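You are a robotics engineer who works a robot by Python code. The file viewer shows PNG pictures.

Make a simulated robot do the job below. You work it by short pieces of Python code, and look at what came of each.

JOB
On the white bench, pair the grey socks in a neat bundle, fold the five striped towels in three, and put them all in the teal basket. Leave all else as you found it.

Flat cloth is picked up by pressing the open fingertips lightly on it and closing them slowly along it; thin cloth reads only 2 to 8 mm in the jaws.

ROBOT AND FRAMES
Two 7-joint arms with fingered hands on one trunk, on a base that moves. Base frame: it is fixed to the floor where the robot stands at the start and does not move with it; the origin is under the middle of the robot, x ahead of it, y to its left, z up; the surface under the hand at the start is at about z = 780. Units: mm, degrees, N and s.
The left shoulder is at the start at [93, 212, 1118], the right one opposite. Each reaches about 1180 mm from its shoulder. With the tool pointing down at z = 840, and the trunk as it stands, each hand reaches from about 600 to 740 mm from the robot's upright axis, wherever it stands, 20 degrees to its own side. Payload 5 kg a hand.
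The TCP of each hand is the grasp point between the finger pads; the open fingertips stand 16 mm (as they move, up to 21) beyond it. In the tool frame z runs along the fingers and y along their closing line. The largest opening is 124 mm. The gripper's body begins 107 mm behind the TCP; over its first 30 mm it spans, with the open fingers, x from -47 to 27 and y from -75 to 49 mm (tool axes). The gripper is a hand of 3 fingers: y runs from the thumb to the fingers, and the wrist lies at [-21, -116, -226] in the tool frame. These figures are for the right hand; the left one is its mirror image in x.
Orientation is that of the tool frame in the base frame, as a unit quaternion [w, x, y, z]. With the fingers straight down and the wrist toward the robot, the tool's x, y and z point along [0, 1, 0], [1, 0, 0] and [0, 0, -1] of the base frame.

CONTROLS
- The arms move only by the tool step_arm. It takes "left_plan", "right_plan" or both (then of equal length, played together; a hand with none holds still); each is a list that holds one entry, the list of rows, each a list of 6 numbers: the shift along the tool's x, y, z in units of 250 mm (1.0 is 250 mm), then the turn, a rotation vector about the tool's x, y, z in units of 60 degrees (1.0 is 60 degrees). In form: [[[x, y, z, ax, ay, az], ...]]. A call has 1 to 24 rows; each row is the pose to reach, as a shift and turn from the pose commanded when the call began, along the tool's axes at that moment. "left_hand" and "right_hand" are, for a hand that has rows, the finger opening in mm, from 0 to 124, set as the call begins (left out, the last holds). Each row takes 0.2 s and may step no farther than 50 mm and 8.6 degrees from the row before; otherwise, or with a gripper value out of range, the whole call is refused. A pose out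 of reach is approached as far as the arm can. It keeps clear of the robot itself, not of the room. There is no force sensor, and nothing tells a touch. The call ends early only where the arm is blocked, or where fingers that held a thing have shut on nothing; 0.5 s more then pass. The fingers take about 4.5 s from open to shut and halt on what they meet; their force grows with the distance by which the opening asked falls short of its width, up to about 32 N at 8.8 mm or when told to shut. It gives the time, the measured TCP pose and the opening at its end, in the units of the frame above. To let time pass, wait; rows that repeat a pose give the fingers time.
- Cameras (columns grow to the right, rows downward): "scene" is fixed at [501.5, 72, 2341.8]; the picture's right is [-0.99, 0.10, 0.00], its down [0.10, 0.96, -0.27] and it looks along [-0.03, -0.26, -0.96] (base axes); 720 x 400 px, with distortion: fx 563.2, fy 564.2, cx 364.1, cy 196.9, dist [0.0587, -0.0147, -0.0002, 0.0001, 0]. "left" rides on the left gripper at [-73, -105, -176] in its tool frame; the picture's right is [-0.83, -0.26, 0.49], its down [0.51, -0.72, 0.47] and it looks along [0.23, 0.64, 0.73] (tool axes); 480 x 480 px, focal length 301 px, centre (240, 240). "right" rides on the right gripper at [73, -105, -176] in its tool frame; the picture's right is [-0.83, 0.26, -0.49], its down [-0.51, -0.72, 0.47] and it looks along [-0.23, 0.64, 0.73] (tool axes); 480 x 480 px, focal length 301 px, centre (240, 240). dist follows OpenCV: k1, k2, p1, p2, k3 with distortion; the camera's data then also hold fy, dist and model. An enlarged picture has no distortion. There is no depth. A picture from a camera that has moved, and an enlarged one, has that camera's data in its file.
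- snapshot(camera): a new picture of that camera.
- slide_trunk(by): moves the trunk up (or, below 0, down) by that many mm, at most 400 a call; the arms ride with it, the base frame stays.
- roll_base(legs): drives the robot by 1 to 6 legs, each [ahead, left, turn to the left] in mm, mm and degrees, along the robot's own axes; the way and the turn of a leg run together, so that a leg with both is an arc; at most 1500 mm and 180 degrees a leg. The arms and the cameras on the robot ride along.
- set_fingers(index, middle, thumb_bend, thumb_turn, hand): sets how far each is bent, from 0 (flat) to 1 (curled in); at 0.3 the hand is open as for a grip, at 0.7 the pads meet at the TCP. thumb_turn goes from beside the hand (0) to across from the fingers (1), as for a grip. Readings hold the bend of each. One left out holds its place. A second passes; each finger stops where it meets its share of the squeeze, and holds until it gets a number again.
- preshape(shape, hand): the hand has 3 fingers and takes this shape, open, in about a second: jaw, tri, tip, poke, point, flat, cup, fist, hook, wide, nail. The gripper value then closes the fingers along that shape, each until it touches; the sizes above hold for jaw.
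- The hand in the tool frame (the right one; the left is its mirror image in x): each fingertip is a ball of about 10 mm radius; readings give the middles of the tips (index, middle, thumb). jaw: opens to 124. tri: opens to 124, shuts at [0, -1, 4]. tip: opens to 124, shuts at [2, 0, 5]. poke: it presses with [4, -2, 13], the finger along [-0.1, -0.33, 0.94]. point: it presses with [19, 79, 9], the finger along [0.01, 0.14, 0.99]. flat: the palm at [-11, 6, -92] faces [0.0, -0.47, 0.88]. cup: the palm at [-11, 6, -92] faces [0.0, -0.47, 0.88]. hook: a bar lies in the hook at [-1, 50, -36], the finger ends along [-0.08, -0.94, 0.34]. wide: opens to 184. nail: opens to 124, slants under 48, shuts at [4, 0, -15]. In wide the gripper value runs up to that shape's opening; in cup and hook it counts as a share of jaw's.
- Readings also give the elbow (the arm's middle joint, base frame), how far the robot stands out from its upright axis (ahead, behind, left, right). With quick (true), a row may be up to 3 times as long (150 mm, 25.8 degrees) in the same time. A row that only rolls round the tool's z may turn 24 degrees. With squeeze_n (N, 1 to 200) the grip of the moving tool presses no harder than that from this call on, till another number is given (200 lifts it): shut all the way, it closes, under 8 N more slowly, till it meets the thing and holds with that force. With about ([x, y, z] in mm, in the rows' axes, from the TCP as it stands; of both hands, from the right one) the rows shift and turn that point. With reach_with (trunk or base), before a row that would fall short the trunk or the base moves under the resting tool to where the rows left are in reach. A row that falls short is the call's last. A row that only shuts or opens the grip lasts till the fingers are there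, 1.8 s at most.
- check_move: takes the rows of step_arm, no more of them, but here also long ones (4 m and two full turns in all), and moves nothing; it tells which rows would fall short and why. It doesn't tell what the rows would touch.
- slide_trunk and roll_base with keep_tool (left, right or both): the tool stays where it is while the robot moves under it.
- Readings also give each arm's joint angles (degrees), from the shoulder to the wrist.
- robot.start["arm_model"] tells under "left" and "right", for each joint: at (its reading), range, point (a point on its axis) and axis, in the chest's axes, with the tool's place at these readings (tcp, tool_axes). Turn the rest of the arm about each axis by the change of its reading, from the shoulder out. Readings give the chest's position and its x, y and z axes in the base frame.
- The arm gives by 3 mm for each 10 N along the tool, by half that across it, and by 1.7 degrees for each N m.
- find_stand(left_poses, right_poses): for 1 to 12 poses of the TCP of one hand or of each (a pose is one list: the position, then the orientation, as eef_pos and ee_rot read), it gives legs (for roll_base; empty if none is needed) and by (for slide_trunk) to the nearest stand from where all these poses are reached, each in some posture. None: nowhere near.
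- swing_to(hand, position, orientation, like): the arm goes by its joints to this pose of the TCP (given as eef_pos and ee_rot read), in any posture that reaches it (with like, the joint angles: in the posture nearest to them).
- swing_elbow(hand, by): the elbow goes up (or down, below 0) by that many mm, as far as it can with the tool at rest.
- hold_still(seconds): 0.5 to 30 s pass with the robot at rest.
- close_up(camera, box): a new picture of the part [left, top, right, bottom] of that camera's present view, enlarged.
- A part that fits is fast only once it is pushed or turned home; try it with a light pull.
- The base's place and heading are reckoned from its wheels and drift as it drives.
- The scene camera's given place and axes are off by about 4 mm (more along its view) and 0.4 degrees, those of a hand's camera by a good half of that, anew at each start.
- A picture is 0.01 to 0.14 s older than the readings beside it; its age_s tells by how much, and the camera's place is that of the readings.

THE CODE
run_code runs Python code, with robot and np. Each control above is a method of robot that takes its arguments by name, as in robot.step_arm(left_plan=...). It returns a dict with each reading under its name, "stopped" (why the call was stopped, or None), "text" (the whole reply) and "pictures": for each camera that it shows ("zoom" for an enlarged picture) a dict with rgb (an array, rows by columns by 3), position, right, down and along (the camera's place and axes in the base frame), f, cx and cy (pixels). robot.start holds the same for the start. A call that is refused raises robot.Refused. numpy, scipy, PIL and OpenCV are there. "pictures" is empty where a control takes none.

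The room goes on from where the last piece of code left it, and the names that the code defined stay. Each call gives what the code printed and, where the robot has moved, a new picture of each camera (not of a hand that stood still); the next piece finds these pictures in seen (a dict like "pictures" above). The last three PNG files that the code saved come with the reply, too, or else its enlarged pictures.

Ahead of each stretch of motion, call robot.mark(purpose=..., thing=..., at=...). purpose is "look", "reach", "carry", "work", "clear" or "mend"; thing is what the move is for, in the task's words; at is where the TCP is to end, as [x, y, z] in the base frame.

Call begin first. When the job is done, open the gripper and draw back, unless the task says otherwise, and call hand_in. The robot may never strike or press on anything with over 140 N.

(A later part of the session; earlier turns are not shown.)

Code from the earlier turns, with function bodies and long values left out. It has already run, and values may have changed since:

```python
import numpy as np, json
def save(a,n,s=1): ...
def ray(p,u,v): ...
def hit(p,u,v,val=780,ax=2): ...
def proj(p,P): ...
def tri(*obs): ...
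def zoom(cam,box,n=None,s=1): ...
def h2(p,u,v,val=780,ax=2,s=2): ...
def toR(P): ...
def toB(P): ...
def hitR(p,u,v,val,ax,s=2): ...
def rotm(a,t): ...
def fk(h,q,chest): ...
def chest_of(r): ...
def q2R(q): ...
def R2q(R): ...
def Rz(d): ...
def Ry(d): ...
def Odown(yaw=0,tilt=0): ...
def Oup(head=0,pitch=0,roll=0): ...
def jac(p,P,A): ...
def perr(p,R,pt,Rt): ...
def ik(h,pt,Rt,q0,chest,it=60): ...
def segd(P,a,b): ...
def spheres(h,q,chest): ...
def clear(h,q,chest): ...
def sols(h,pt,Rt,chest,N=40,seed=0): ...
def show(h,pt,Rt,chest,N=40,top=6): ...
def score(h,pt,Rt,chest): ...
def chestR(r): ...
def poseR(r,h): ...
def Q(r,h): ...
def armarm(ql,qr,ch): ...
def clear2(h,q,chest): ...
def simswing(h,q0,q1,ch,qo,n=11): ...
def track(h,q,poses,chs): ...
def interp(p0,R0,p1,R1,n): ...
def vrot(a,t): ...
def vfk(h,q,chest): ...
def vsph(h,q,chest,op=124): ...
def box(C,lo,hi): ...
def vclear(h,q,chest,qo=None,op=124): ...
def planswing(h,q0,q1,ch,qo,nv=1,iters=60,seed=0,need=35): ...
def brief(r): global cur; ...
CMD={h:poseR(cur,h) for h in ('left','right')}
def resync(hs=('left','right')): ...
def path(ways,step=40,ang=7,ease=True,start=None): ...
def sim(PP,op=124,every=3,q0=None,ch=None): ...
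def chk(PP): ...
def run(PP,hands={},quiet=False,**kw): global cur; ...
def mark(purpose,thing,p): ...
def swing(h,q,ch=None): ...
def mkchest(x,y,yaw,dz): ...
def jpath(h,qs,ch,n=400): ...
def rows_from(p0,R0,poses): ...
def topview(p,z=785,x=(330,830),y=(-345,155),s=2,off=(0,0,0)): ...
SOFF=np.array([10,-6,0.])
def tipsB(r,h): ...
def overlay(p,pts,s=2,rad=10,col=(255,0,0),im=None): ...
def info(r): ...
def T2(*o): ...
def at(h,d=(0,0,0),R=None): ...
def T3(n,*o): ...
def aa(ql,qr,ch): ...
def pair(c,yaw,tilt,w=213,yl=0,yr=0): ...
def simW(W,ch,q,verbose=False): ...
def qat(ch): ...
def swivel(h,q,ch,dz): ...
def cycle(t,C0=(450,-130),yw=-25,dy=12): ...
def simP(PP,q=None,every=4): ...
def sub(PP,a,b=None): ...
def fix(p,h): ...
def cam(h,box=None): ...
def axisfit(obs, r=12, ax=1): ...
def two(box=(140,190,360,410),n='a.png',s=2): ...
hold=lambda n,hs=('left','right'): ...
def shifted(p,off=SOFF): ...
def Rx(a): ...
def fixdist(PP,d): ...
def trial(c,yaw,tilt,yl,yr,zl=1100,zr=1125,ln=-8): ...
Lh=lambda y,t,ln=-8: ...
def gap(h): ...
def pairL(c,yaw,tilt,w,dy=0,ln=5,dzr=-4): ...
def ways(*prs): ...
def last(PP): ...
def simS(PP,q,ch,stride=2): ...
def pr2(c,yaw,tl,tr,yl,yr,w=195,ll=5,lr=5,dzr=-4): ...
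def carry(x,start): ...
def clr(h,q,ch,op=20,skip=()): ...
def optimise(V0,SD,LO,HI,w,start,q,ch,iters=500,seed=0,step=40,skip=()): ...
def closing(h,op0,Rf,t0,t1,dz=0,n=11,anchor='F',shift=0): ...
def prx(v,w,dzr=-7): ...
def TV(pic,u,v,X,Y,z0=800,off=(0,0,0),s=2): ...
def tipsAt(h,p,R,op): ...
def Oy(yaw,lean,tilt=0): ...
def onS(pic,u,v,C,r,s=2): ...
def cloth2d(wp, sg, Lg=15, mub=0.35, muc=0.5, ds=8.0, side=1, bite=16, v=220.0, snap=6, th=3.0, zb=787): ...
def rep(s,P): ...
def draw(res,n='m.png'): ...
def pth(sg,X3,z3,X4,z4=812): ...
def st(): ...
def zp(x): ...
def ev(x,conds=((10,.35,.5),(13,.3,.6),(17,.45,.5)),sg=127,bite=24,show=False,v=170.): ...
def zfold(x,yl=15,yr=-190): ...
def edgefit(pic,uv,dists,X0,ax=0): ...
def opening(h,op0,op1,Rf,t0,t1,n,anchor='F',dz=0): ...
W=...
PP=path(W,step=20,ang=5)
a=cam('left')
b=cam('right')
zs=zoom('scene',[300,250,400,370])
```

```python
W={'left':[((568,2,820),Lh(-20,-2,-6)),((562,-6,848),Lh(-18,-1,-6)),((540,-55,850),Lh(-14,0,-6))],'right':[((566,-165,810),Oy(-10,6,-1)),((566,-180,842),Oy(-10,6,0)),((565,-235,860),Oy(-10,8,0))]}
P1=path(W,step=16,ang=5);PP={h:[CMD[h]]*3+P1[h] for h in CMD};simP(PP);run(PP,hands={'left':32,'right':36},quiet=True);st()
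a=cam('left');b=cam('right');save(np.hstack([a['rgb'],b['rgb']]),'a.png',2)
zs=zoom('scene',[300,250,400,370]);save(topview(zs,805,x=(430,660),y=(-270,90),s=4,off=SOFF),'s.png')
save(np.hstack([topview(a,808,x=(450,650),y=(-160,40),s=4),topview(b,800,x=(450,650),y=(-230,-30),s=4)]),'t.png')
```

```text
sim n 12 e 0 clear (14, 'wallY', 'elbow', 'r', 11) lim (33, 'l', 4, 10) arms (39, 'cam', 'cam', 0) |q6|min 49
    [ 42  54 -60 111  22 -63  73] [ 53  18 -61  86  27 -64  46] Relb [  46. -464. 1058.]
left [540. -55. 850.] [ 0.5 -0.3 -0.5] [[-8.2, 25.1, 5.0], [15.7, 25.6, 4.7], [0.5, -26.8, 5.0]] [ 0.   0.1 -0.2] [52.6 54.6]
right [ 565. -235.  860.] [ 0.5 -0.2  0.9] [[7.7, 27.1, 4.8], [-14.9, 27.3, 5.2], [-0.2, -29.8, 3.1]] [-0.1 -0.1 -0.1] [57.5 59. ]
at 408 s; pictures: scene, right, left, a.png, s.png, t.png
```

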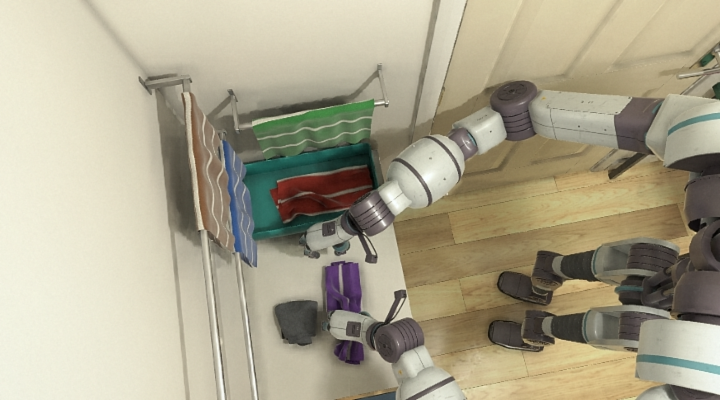

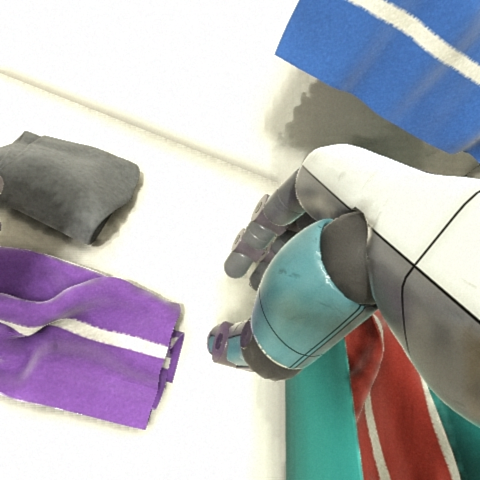

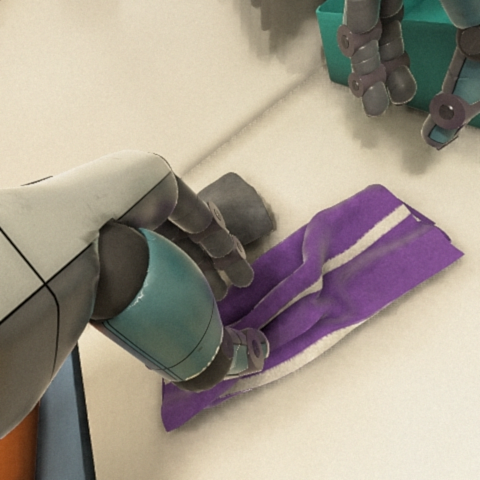

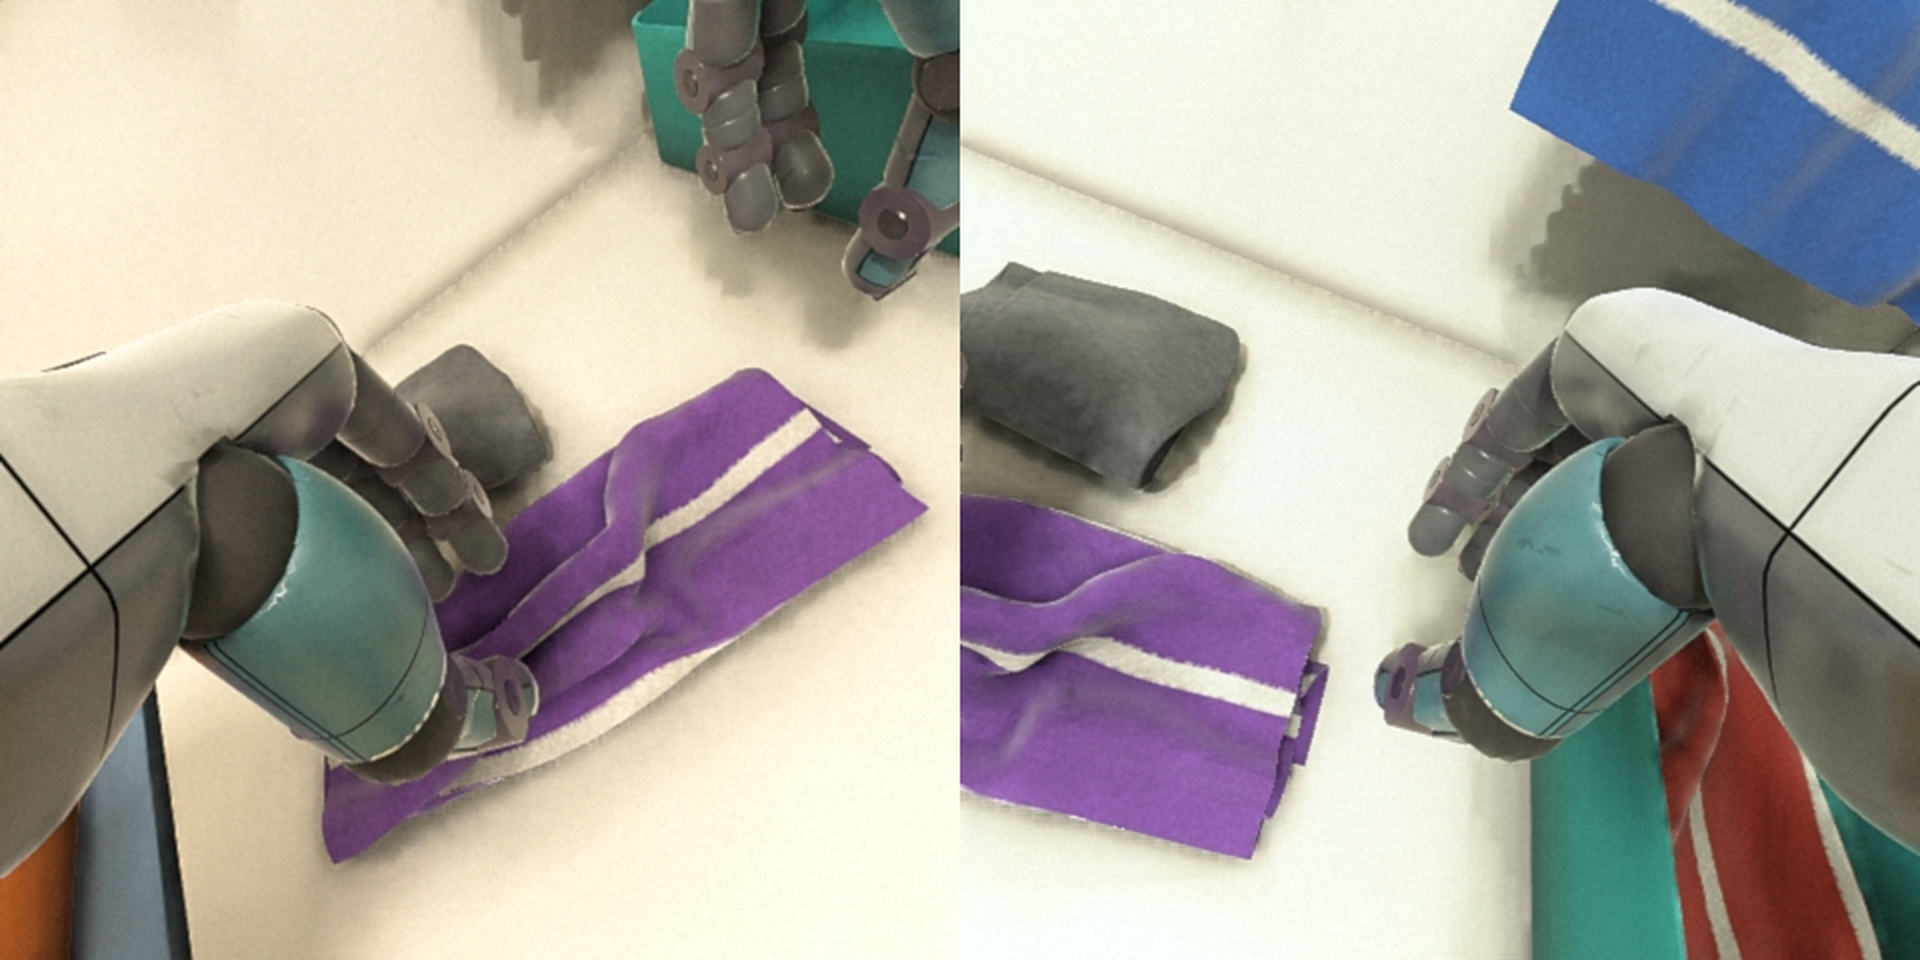

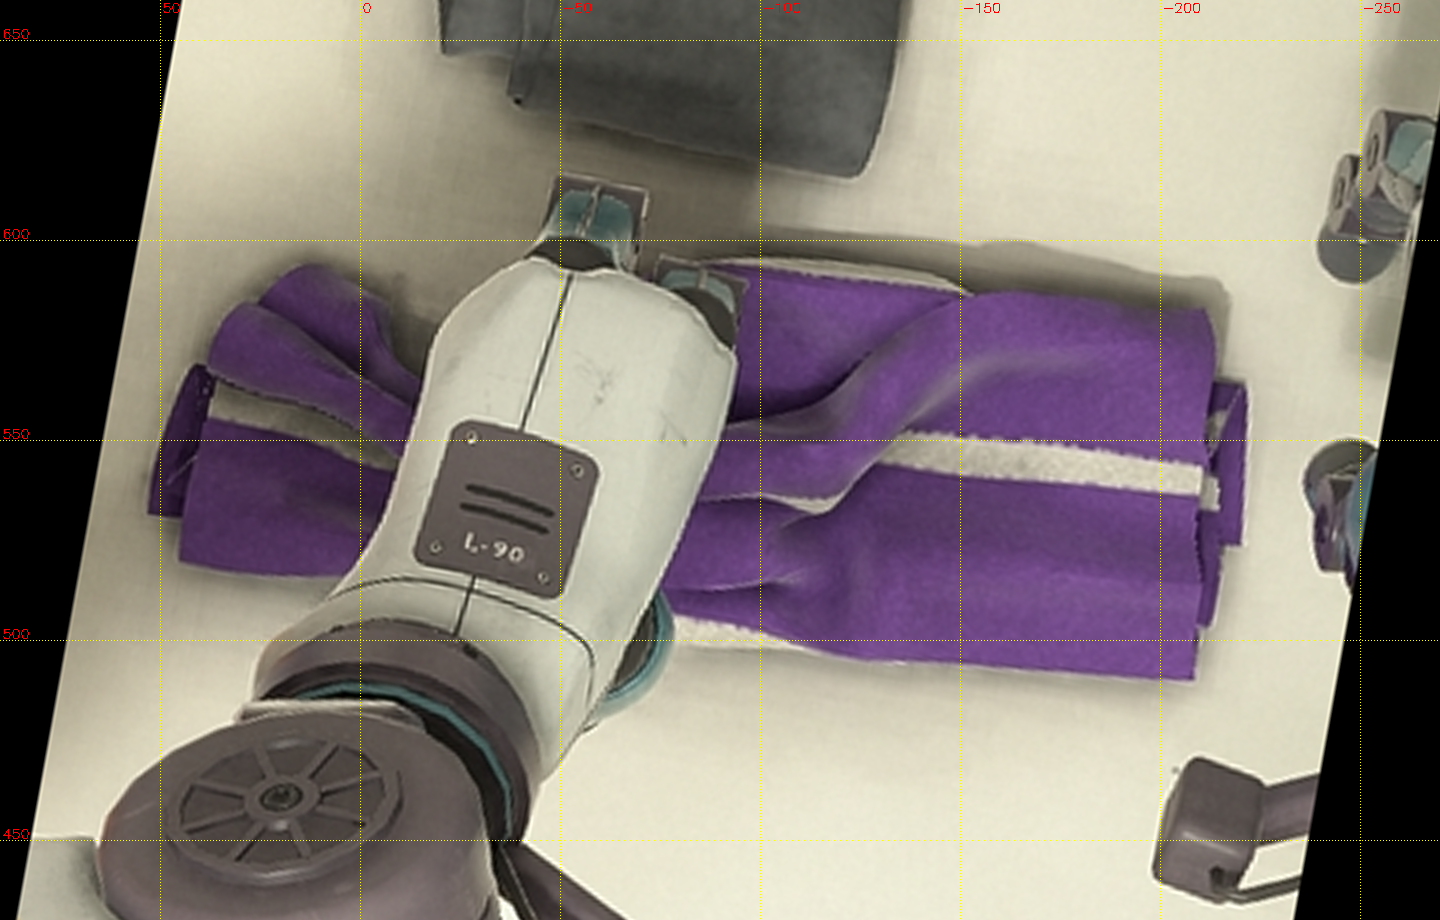

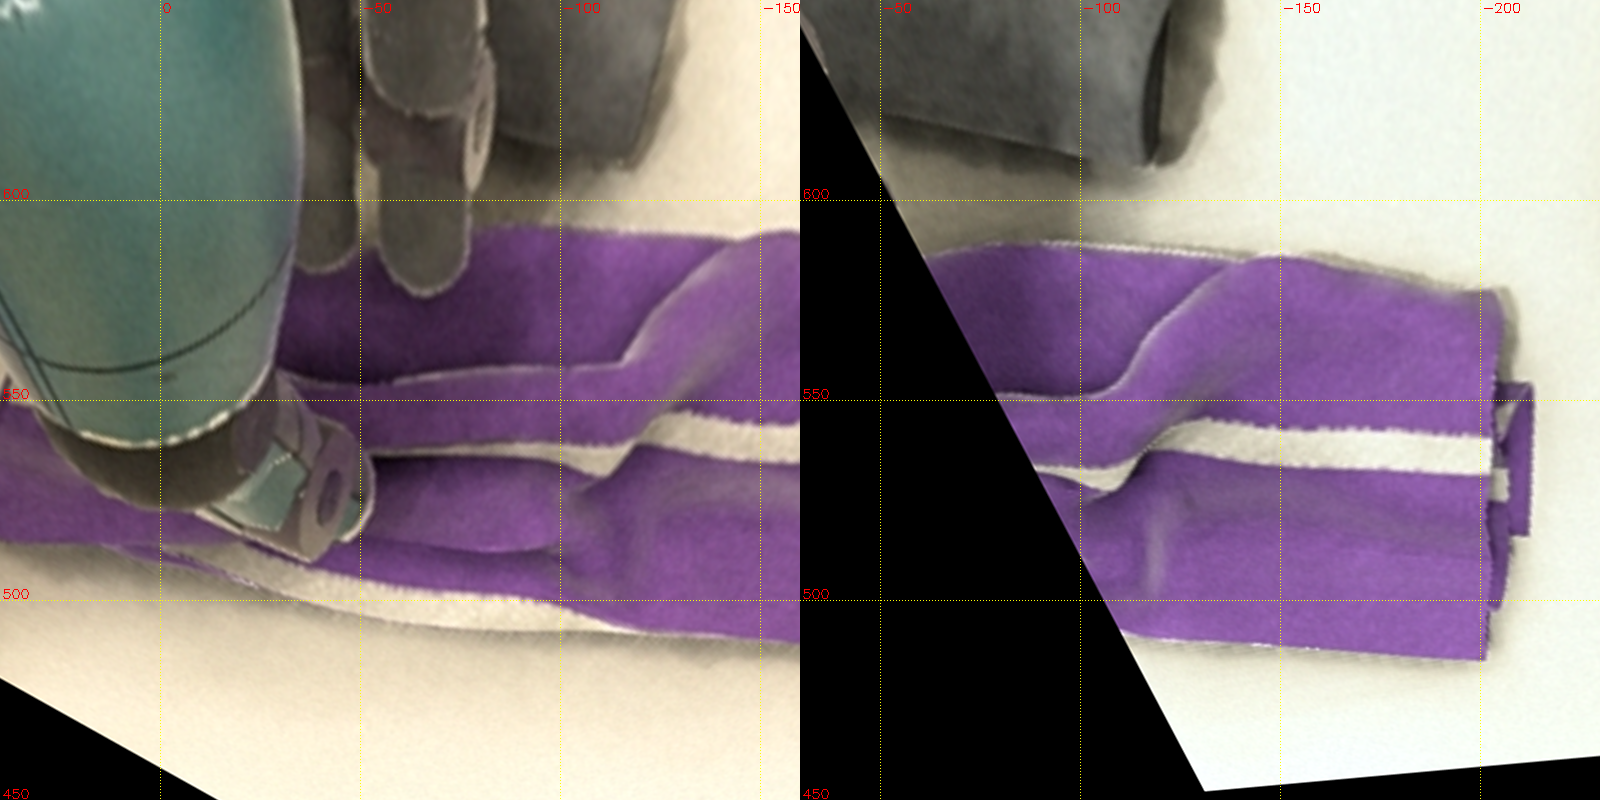

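```python
PP=path({'left':[((548,-76,836),Lh(-10,2,-4)),((548,-78,809),Lh(-8,3,-2))]},step=10,ang=4);simP(PP);run(PP,hands={'left':24},quiet=True);a=cam('left',[150,210,330,420])
run(hold(7,('left',)),hands={'left':0},squeeze_n=8,quiet=True);st();b=cam('left',[150,210,330,420]);save(np.hstack([a['rgb'],b['rgb']]),'b.png',2)
PP=path({'left':[((547,-78,820),Lh(-8,3,-2)),((535,-74,860),Lh(-9,4,-3))]},step=14);simP(PP);run(PP,hands={'left':0},squeeze_n=13,quiet=True);st()
a=cam('left');b=cam('right');save(np.hstack([a['rgb'],b['rgb']]),'a.png',2)
zs=zoom('scene',[300,250,400,370]);save(topview(zs,800,x=(430,660),y=(-270,90),s=4,off=SOFF),'s.png')
```

```text
sim n 8 e 0 clear (62, 'bench', 'kn', 'l', 7) lim (33, 'l', 4, 0) arms (34, 'cam', 'cam', 3) |q6|min 64
    [ 42  47 -62 106  13 -69  78] [ 53  18 -61  86  27 -64  46] Relb [  46. -465. 1058.]
left [548. -78. 809.] [ 0.2  0.4 -0.2] [[-8.5, 4.7, 6.0], [15.5, 2.1, 5.3], [0.2, -13.0, 4.2]] [ 0.1  0.1 -0. ] [19.8 21.5]
right [ 565. -235.  860.] [0.5 0.  0.9] [[7.7, 27.1, 4.8], [-14.9, 27.3, 5.2], [-0.2, -29.8, 3.1]] [-0.1 -0.1 -0.1] [57.5 59. ]
sim n 6 e 0 clear (66, 'bench', 'kn', 'l', 0) lim (31, 'l', 4, 5) arms (33, 'cam', 'cam', 2) |q6|min 70
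    [ 42  50 -60 113  15 -72  78] [ 53  18 -61  86  27 -64  46] Relb [  46. -464. 1058.]
left [535. -74. 860.] [ 0.2 -0.5 -0.5] [[-7.5, 3.5, 5.2], [14.8, 1.8, 4.9], [0.7, -12.6, 4.9]] [-0.2  0.1 -0.1] [18.1 20.2]
right [ 565. -235.  860.] [ 0.6 -0.   0.8] [[7.7, 27.1, 4.8], [-14.9, 27.3, 5.2], [-0.2, -29.8, 3.1]] [-0.1 -0.1 -0.1] [57.5 59. ]
at 415 s; pictures: scene, left, b.png, a.png, s.png
```

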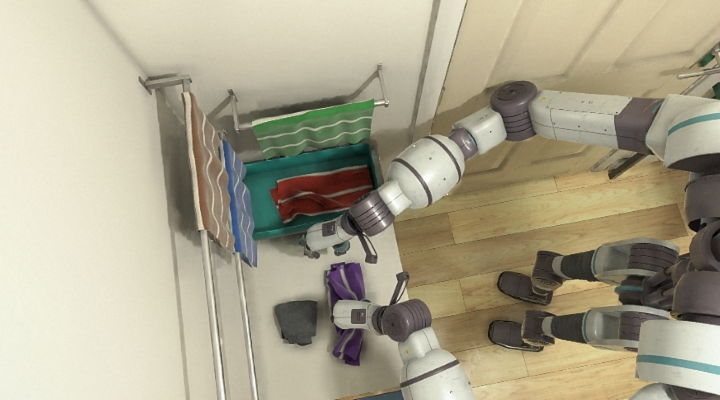

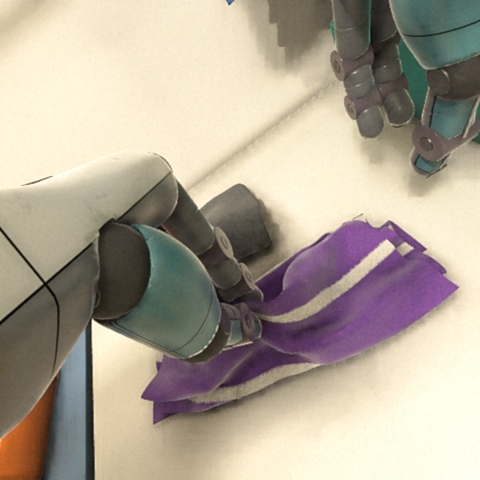

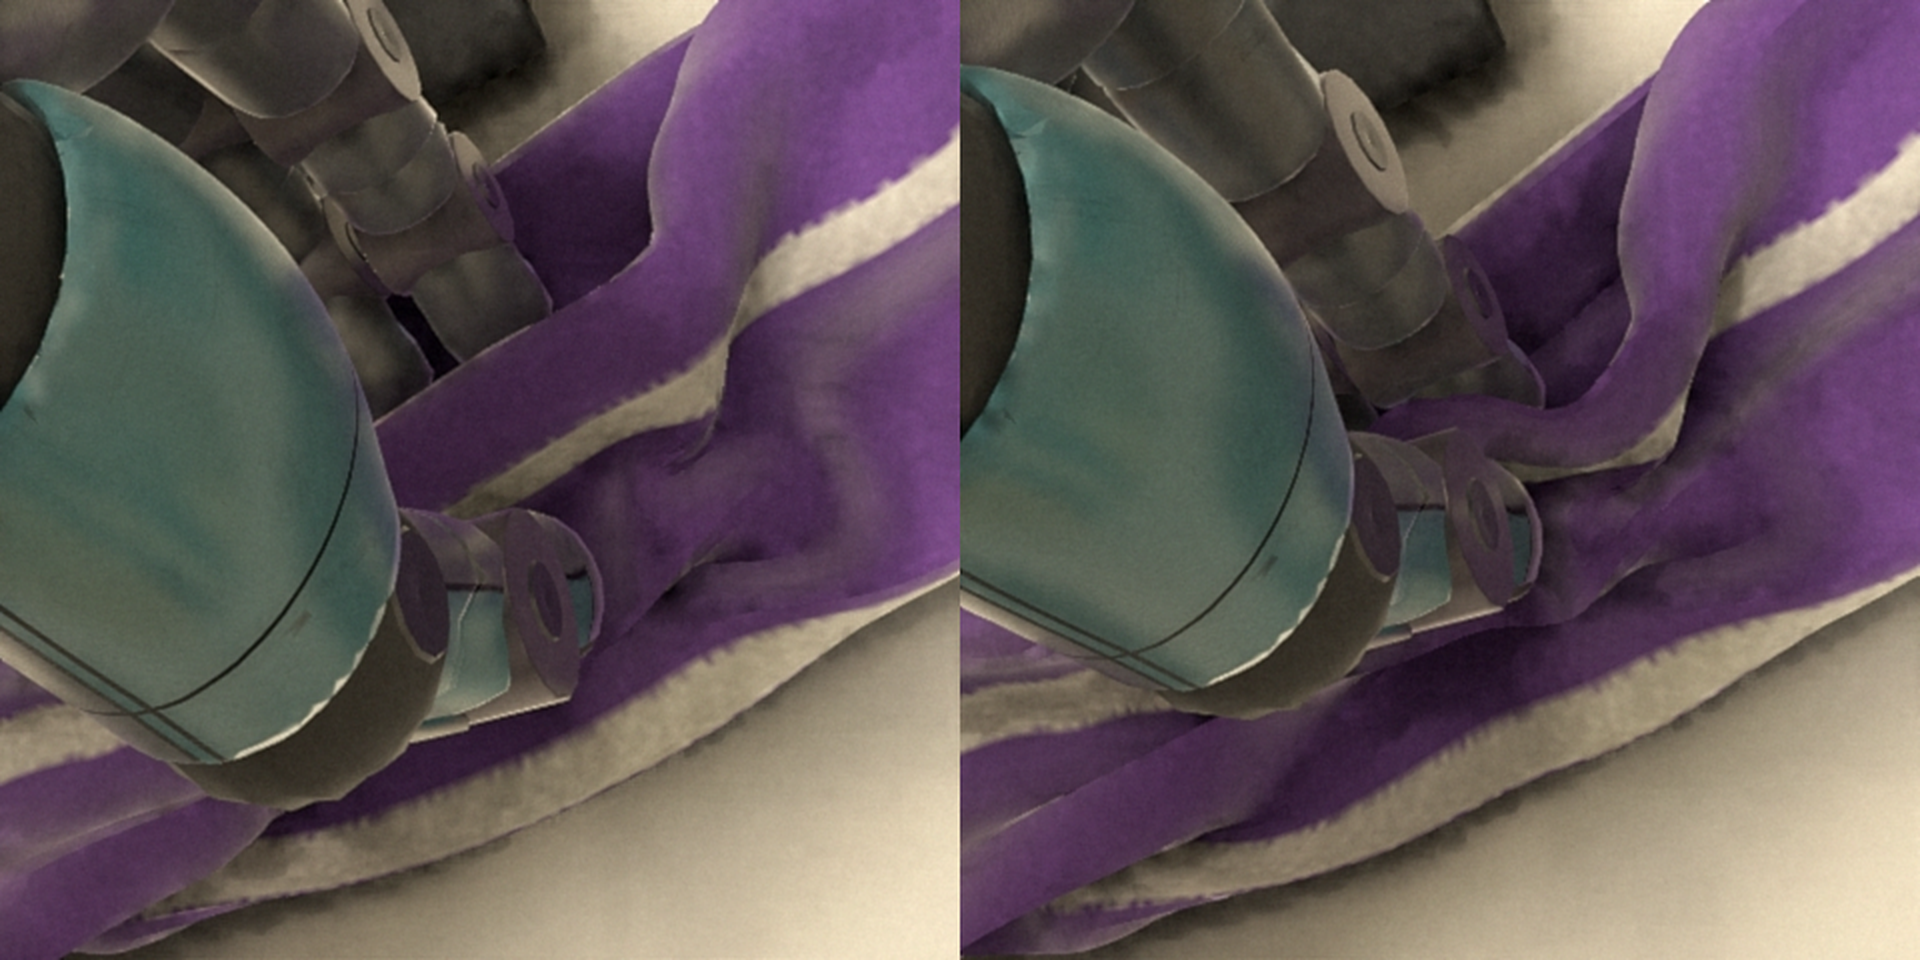

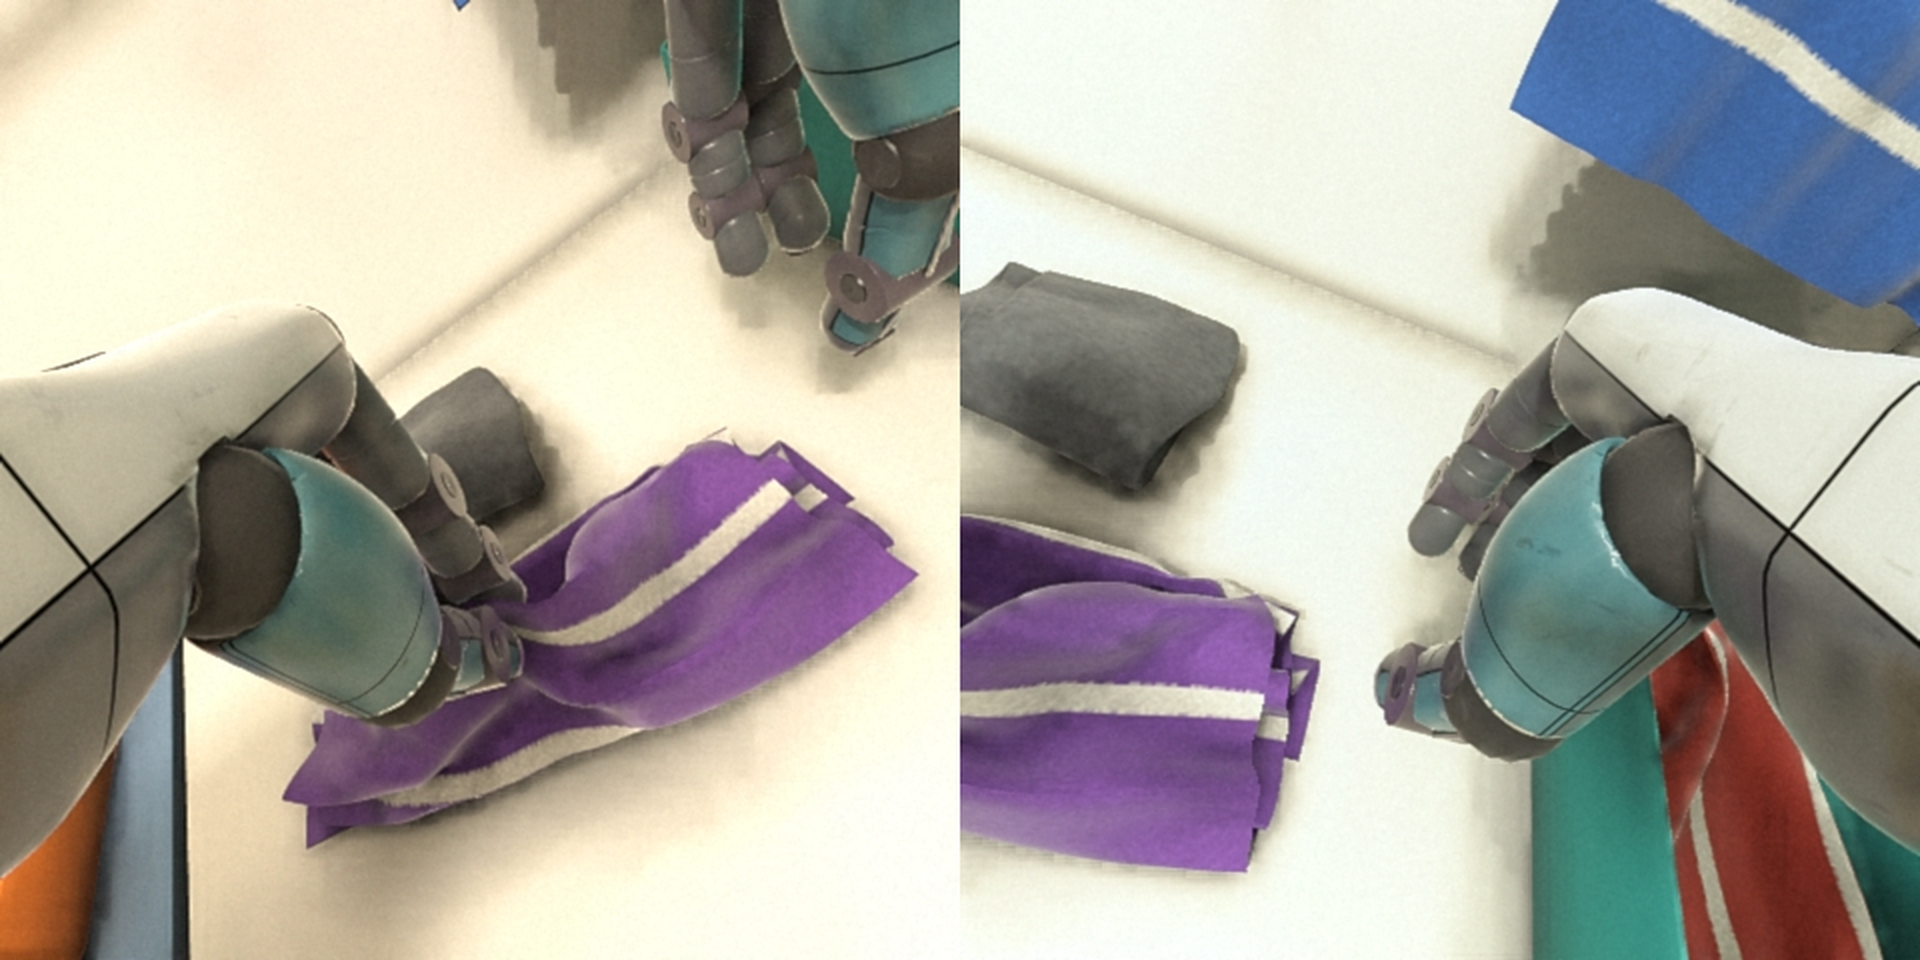

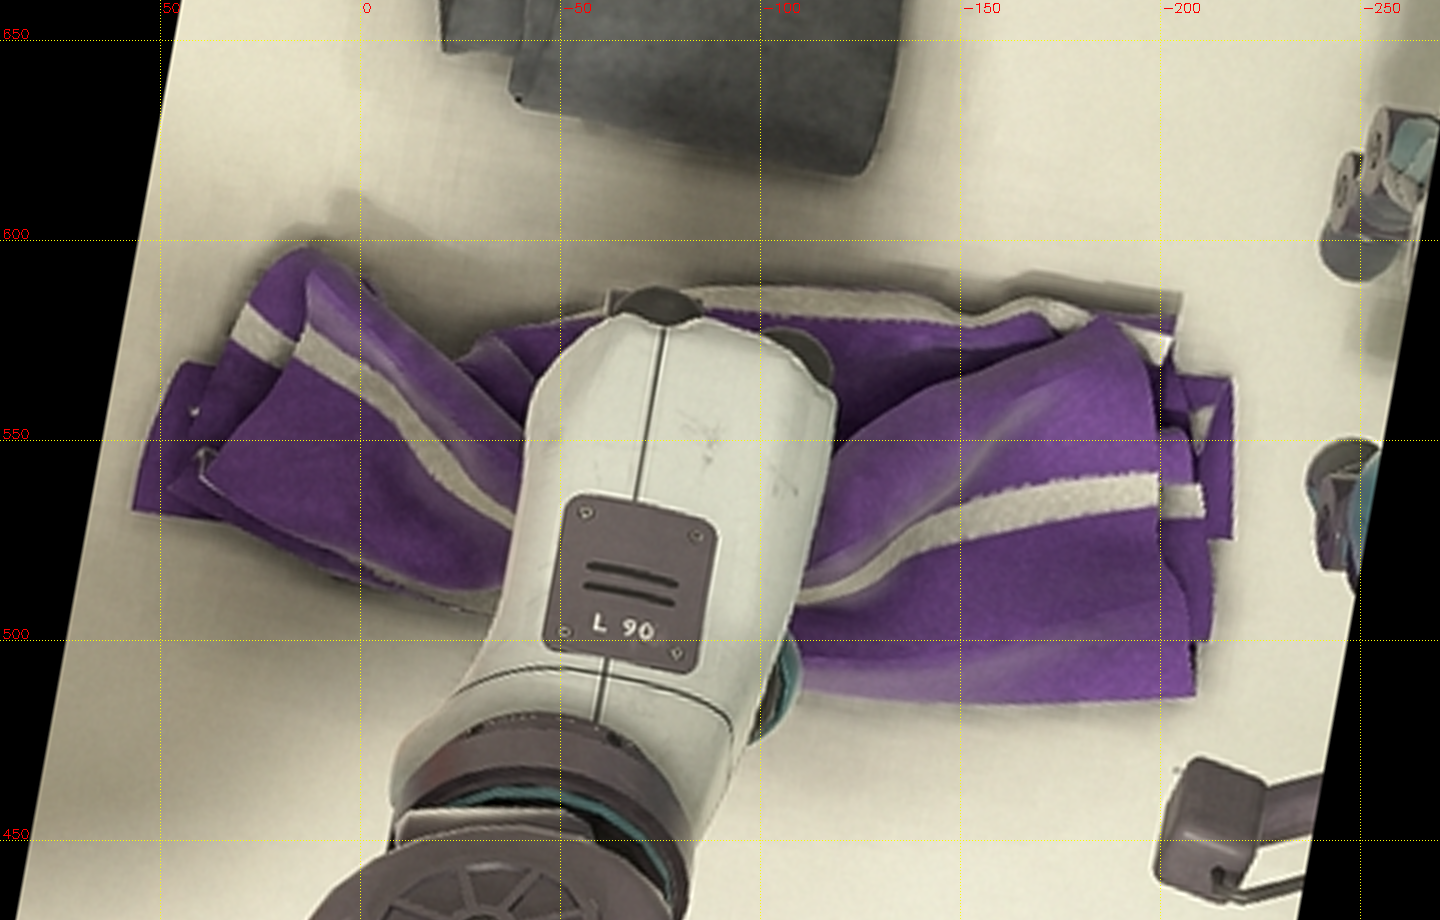

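```python
PP=path({'left':[((540,-74,960),Lh(-10,10,-4)),((565,-76,1080),Lh(-11,19,-4)),((585,-78,1190),Lh(-10,27,-4))]},step=36);simP(PP);run(PP,quiet=True);st()
a=cam('left');b=cam('right');save(np.hstack([a['rgb'],b['rgb']]),'a.png',2)
zs=zoom('scene',[270,230,400,380],'s.png',2)
```

```text
sim n 12 e 0 clear (126, 'bench', 'th', 'l', 0) lim (15, 'l', 4, 10) arms (38, 'cam', 'cam', 0) |q6|min 73
    [ 59  55 -50 129  15 -86  73] [ 53  18 -61  86  27 -64  46] Relb [  46. -464. 1057.]
left [ 585.  -78. 1190.] [ 0.8 -0.4  0. ] [[-7.5, 3.5, 5.2], [15.0, 0.4, 5.3], [0.7, -12.6, 4.9]] [-0.  -0.  -0.1] [18.1 19.3]
right [ 565. -235.  860.] [0.5 0.1 0.6] [[7.7, 27.1, 4.8], [-14.9, 27.3, 5.2], [-0.2, -29.8, 3.1]] [-0.1 -0.1 -0.1] [57.5 59. ]
at 419 s; pictures: scene, left, a.png, s.png
```

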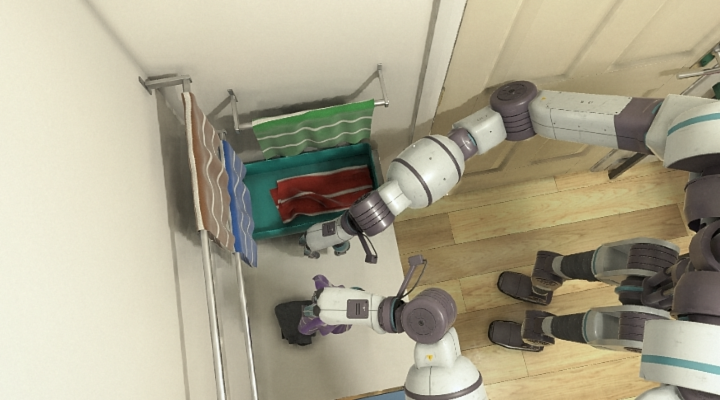

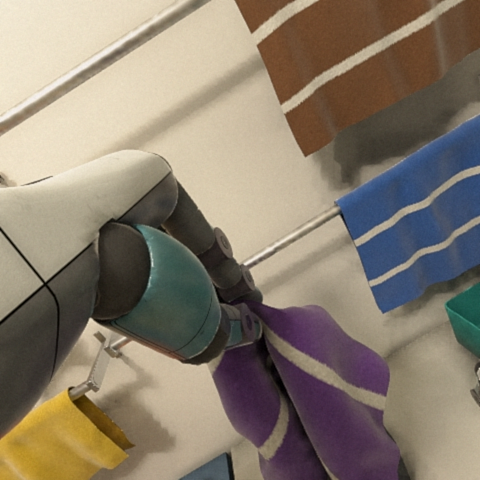

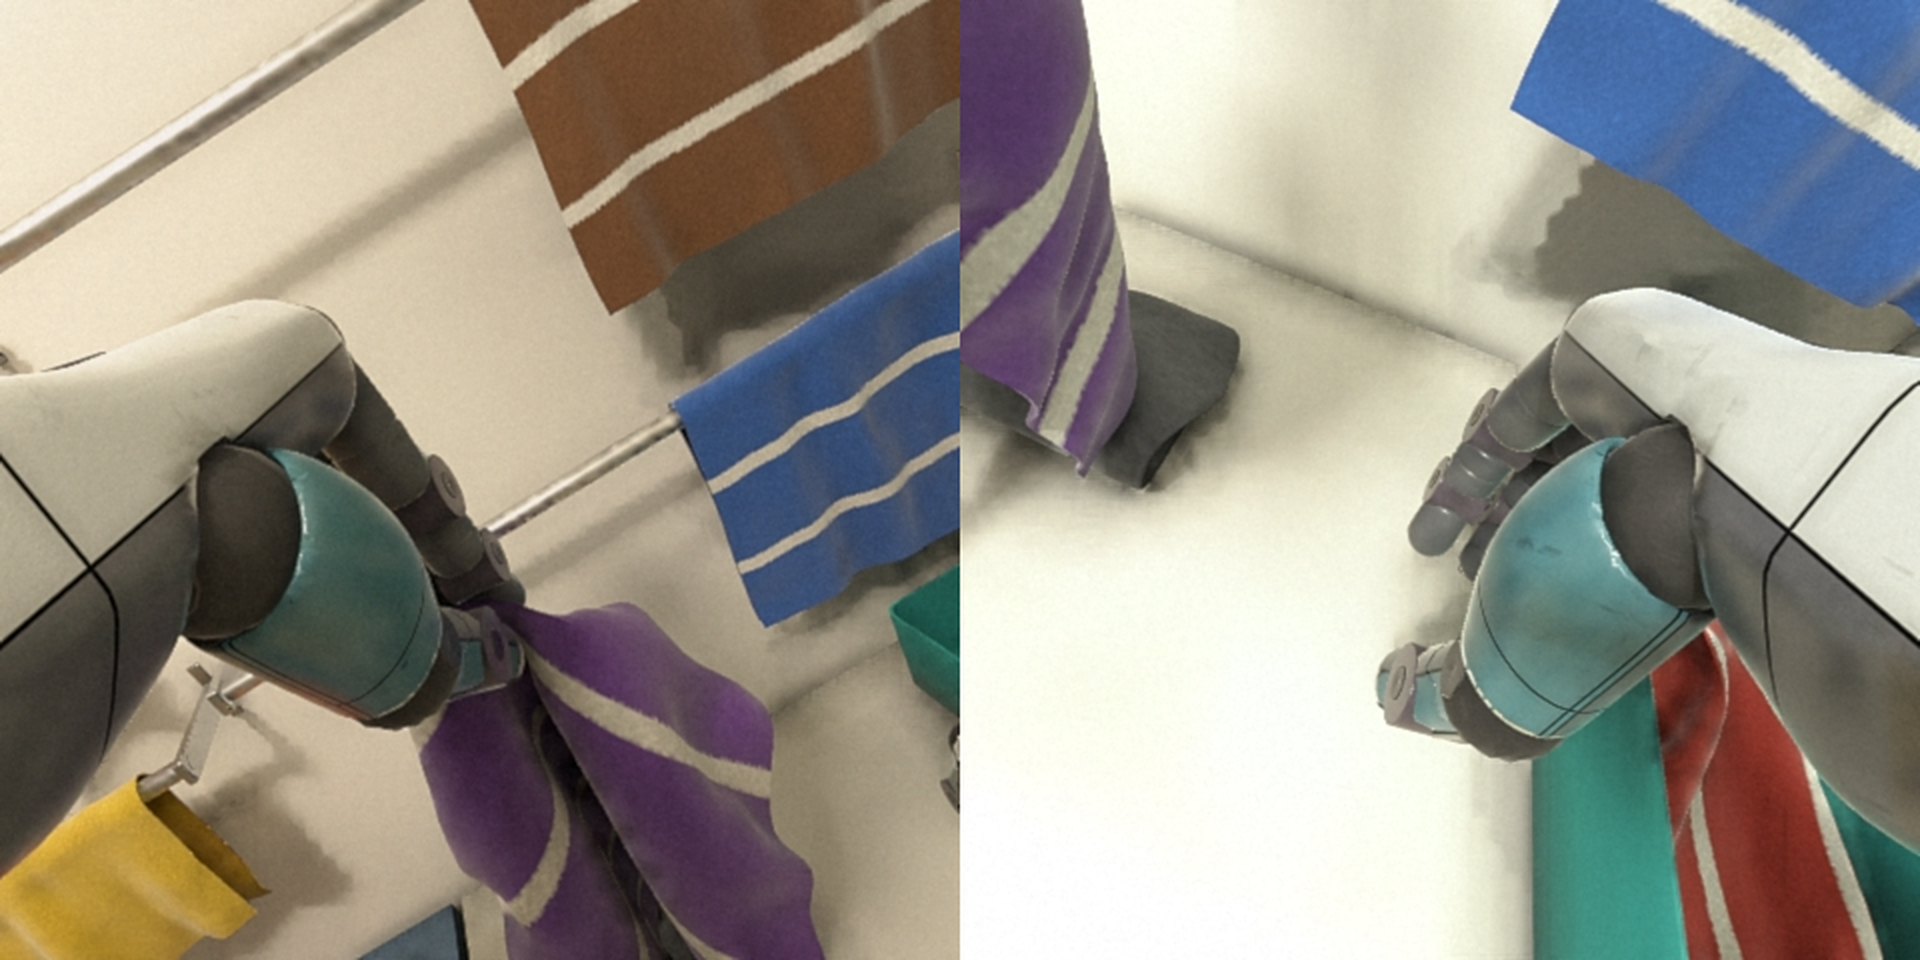

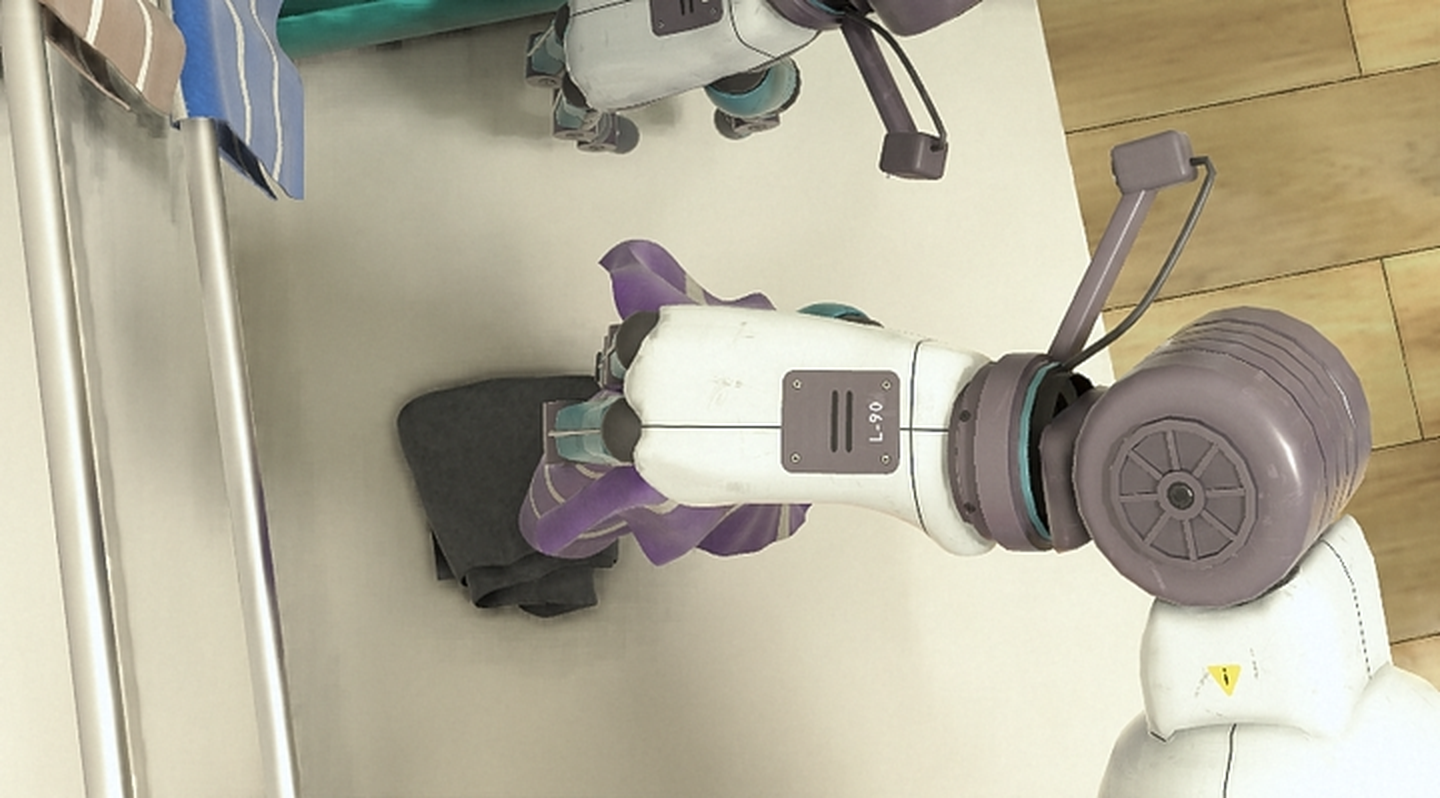

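```python
a=cam('left',[200,270,420,480]);b=cam('right',[0,90,160,250]);save(np.hstack([a['rgb'],b['rgb']]),'a.png',2)
zs=zoom('scene',[295,265,365,345],'s.png',2);print(zs['rgb'].shape)
```

```text
(399, 720, 3)
at 424 s; pictures: a.png, s.png
```

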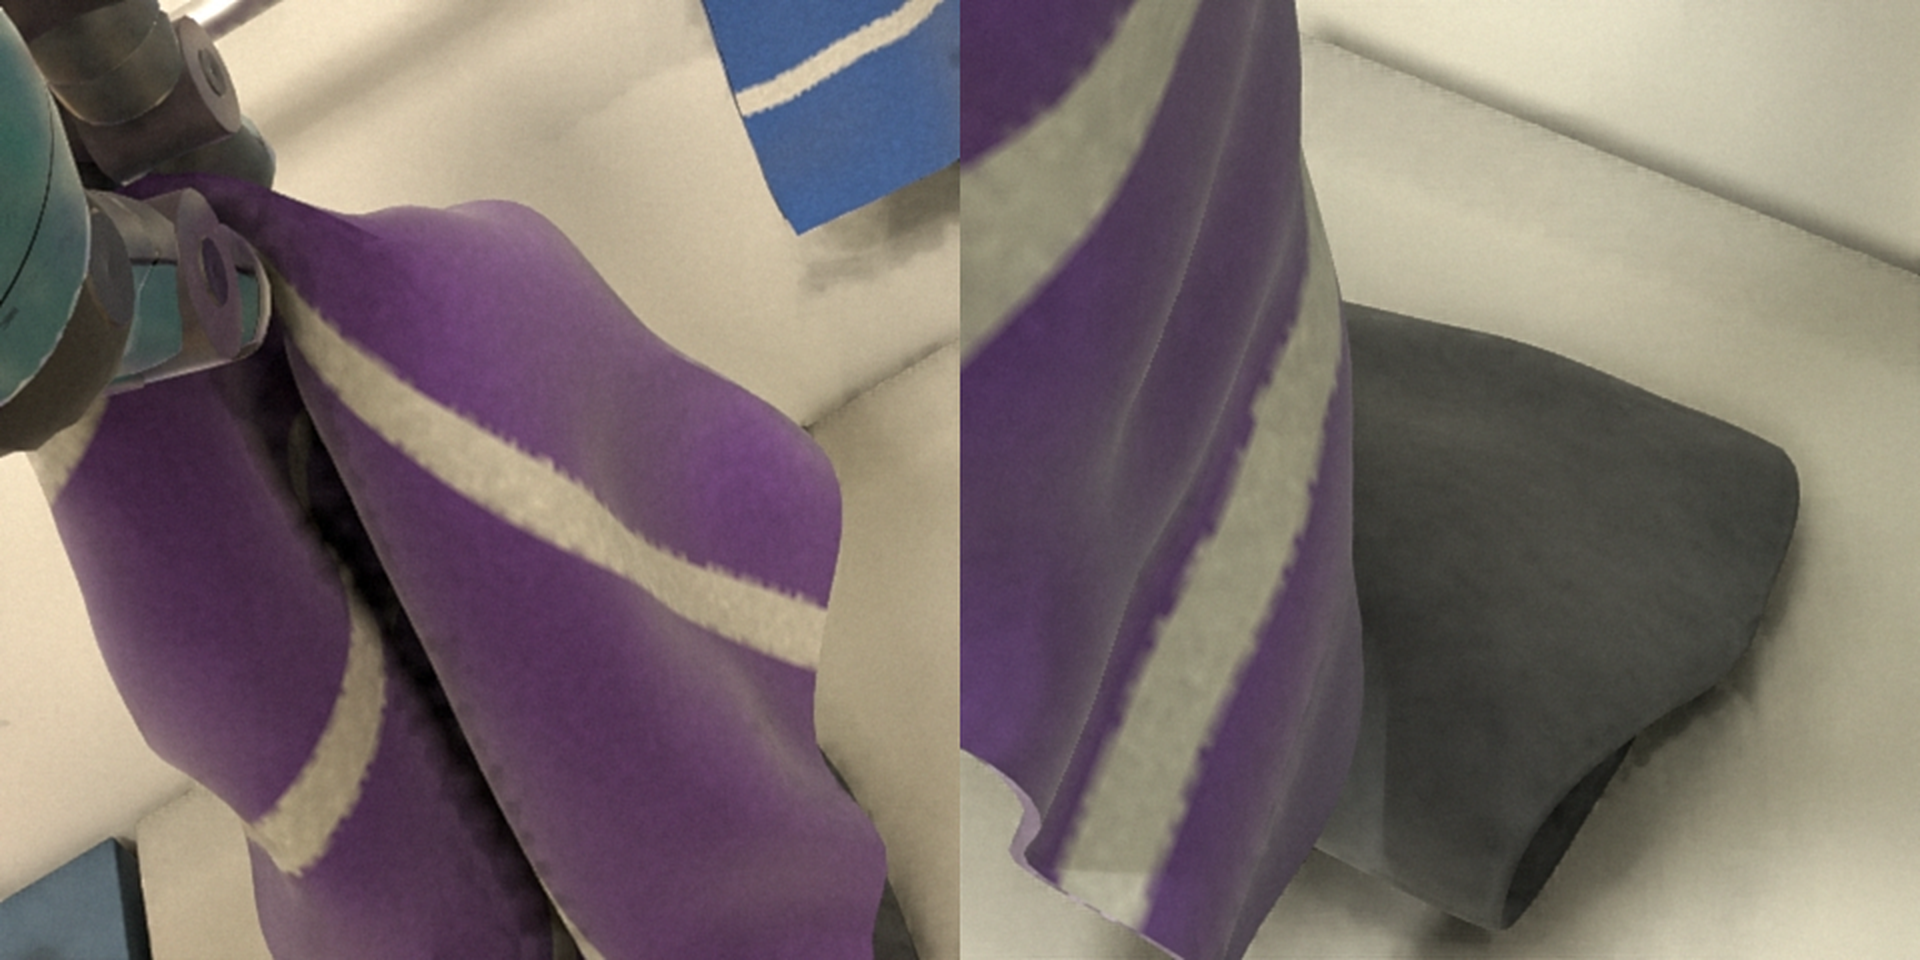

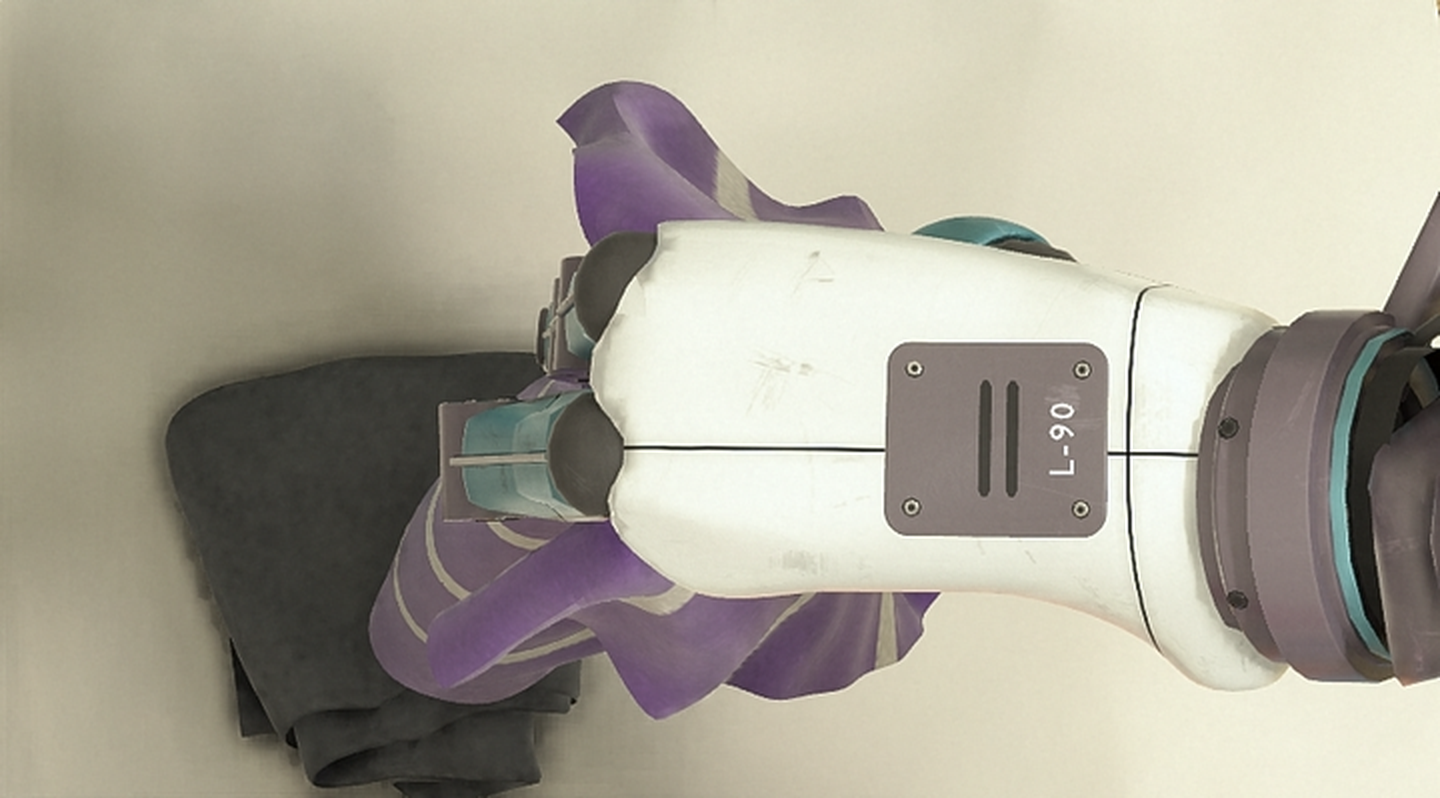

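```python
S=shifted(zs)
T3('crest end',(a,835,470),(S,630,82));T3('crest end b',(a,835,470),(S,680,110));T3('hump',(a,505,200),(S,580,190));T3('stripe edge',(a,822,640),(S,730,175));T3('s~90 lobe',(a,885,860),(S,850,197))
T3('left lobe',(a,150,745),(S,660,715))
C=np.array(CMD['left'][0]);print(onS(S,557,120,C,140),onS(S,625,82,C,135),onS(S,440,680,C,135))
im=topview(zs,1120,x=(500,680),y=(-190,10),s=5,off=SOFF);save(im,'t.png')
```

```text
crest end      [ 581.  -156.7 1064.8] [3.3, 3.3]
crest end b    [ 570.2 -150.4 1078.9] [0.6, 0.6]
hump           [ 590.4 -126.2 1150.4] [0.8, 0.8]
stripe edge    [ 562.4 -135.1 1053.6] [1.7, 1.7]
s~90 lobe      [ 536.2 -125.2 1039.9] [3.6, 3.6]
left lobe      [ 592.3  -16.5 1081.8] [5.4, 5.4]
[[582, -118, 1324], [598, -153, 1073]] [[569, -123, 1316], [581, -158, 1081]] [[618, -25, 1310], [642, -37, 1074]]
at 424 s; pictures: t.png
```

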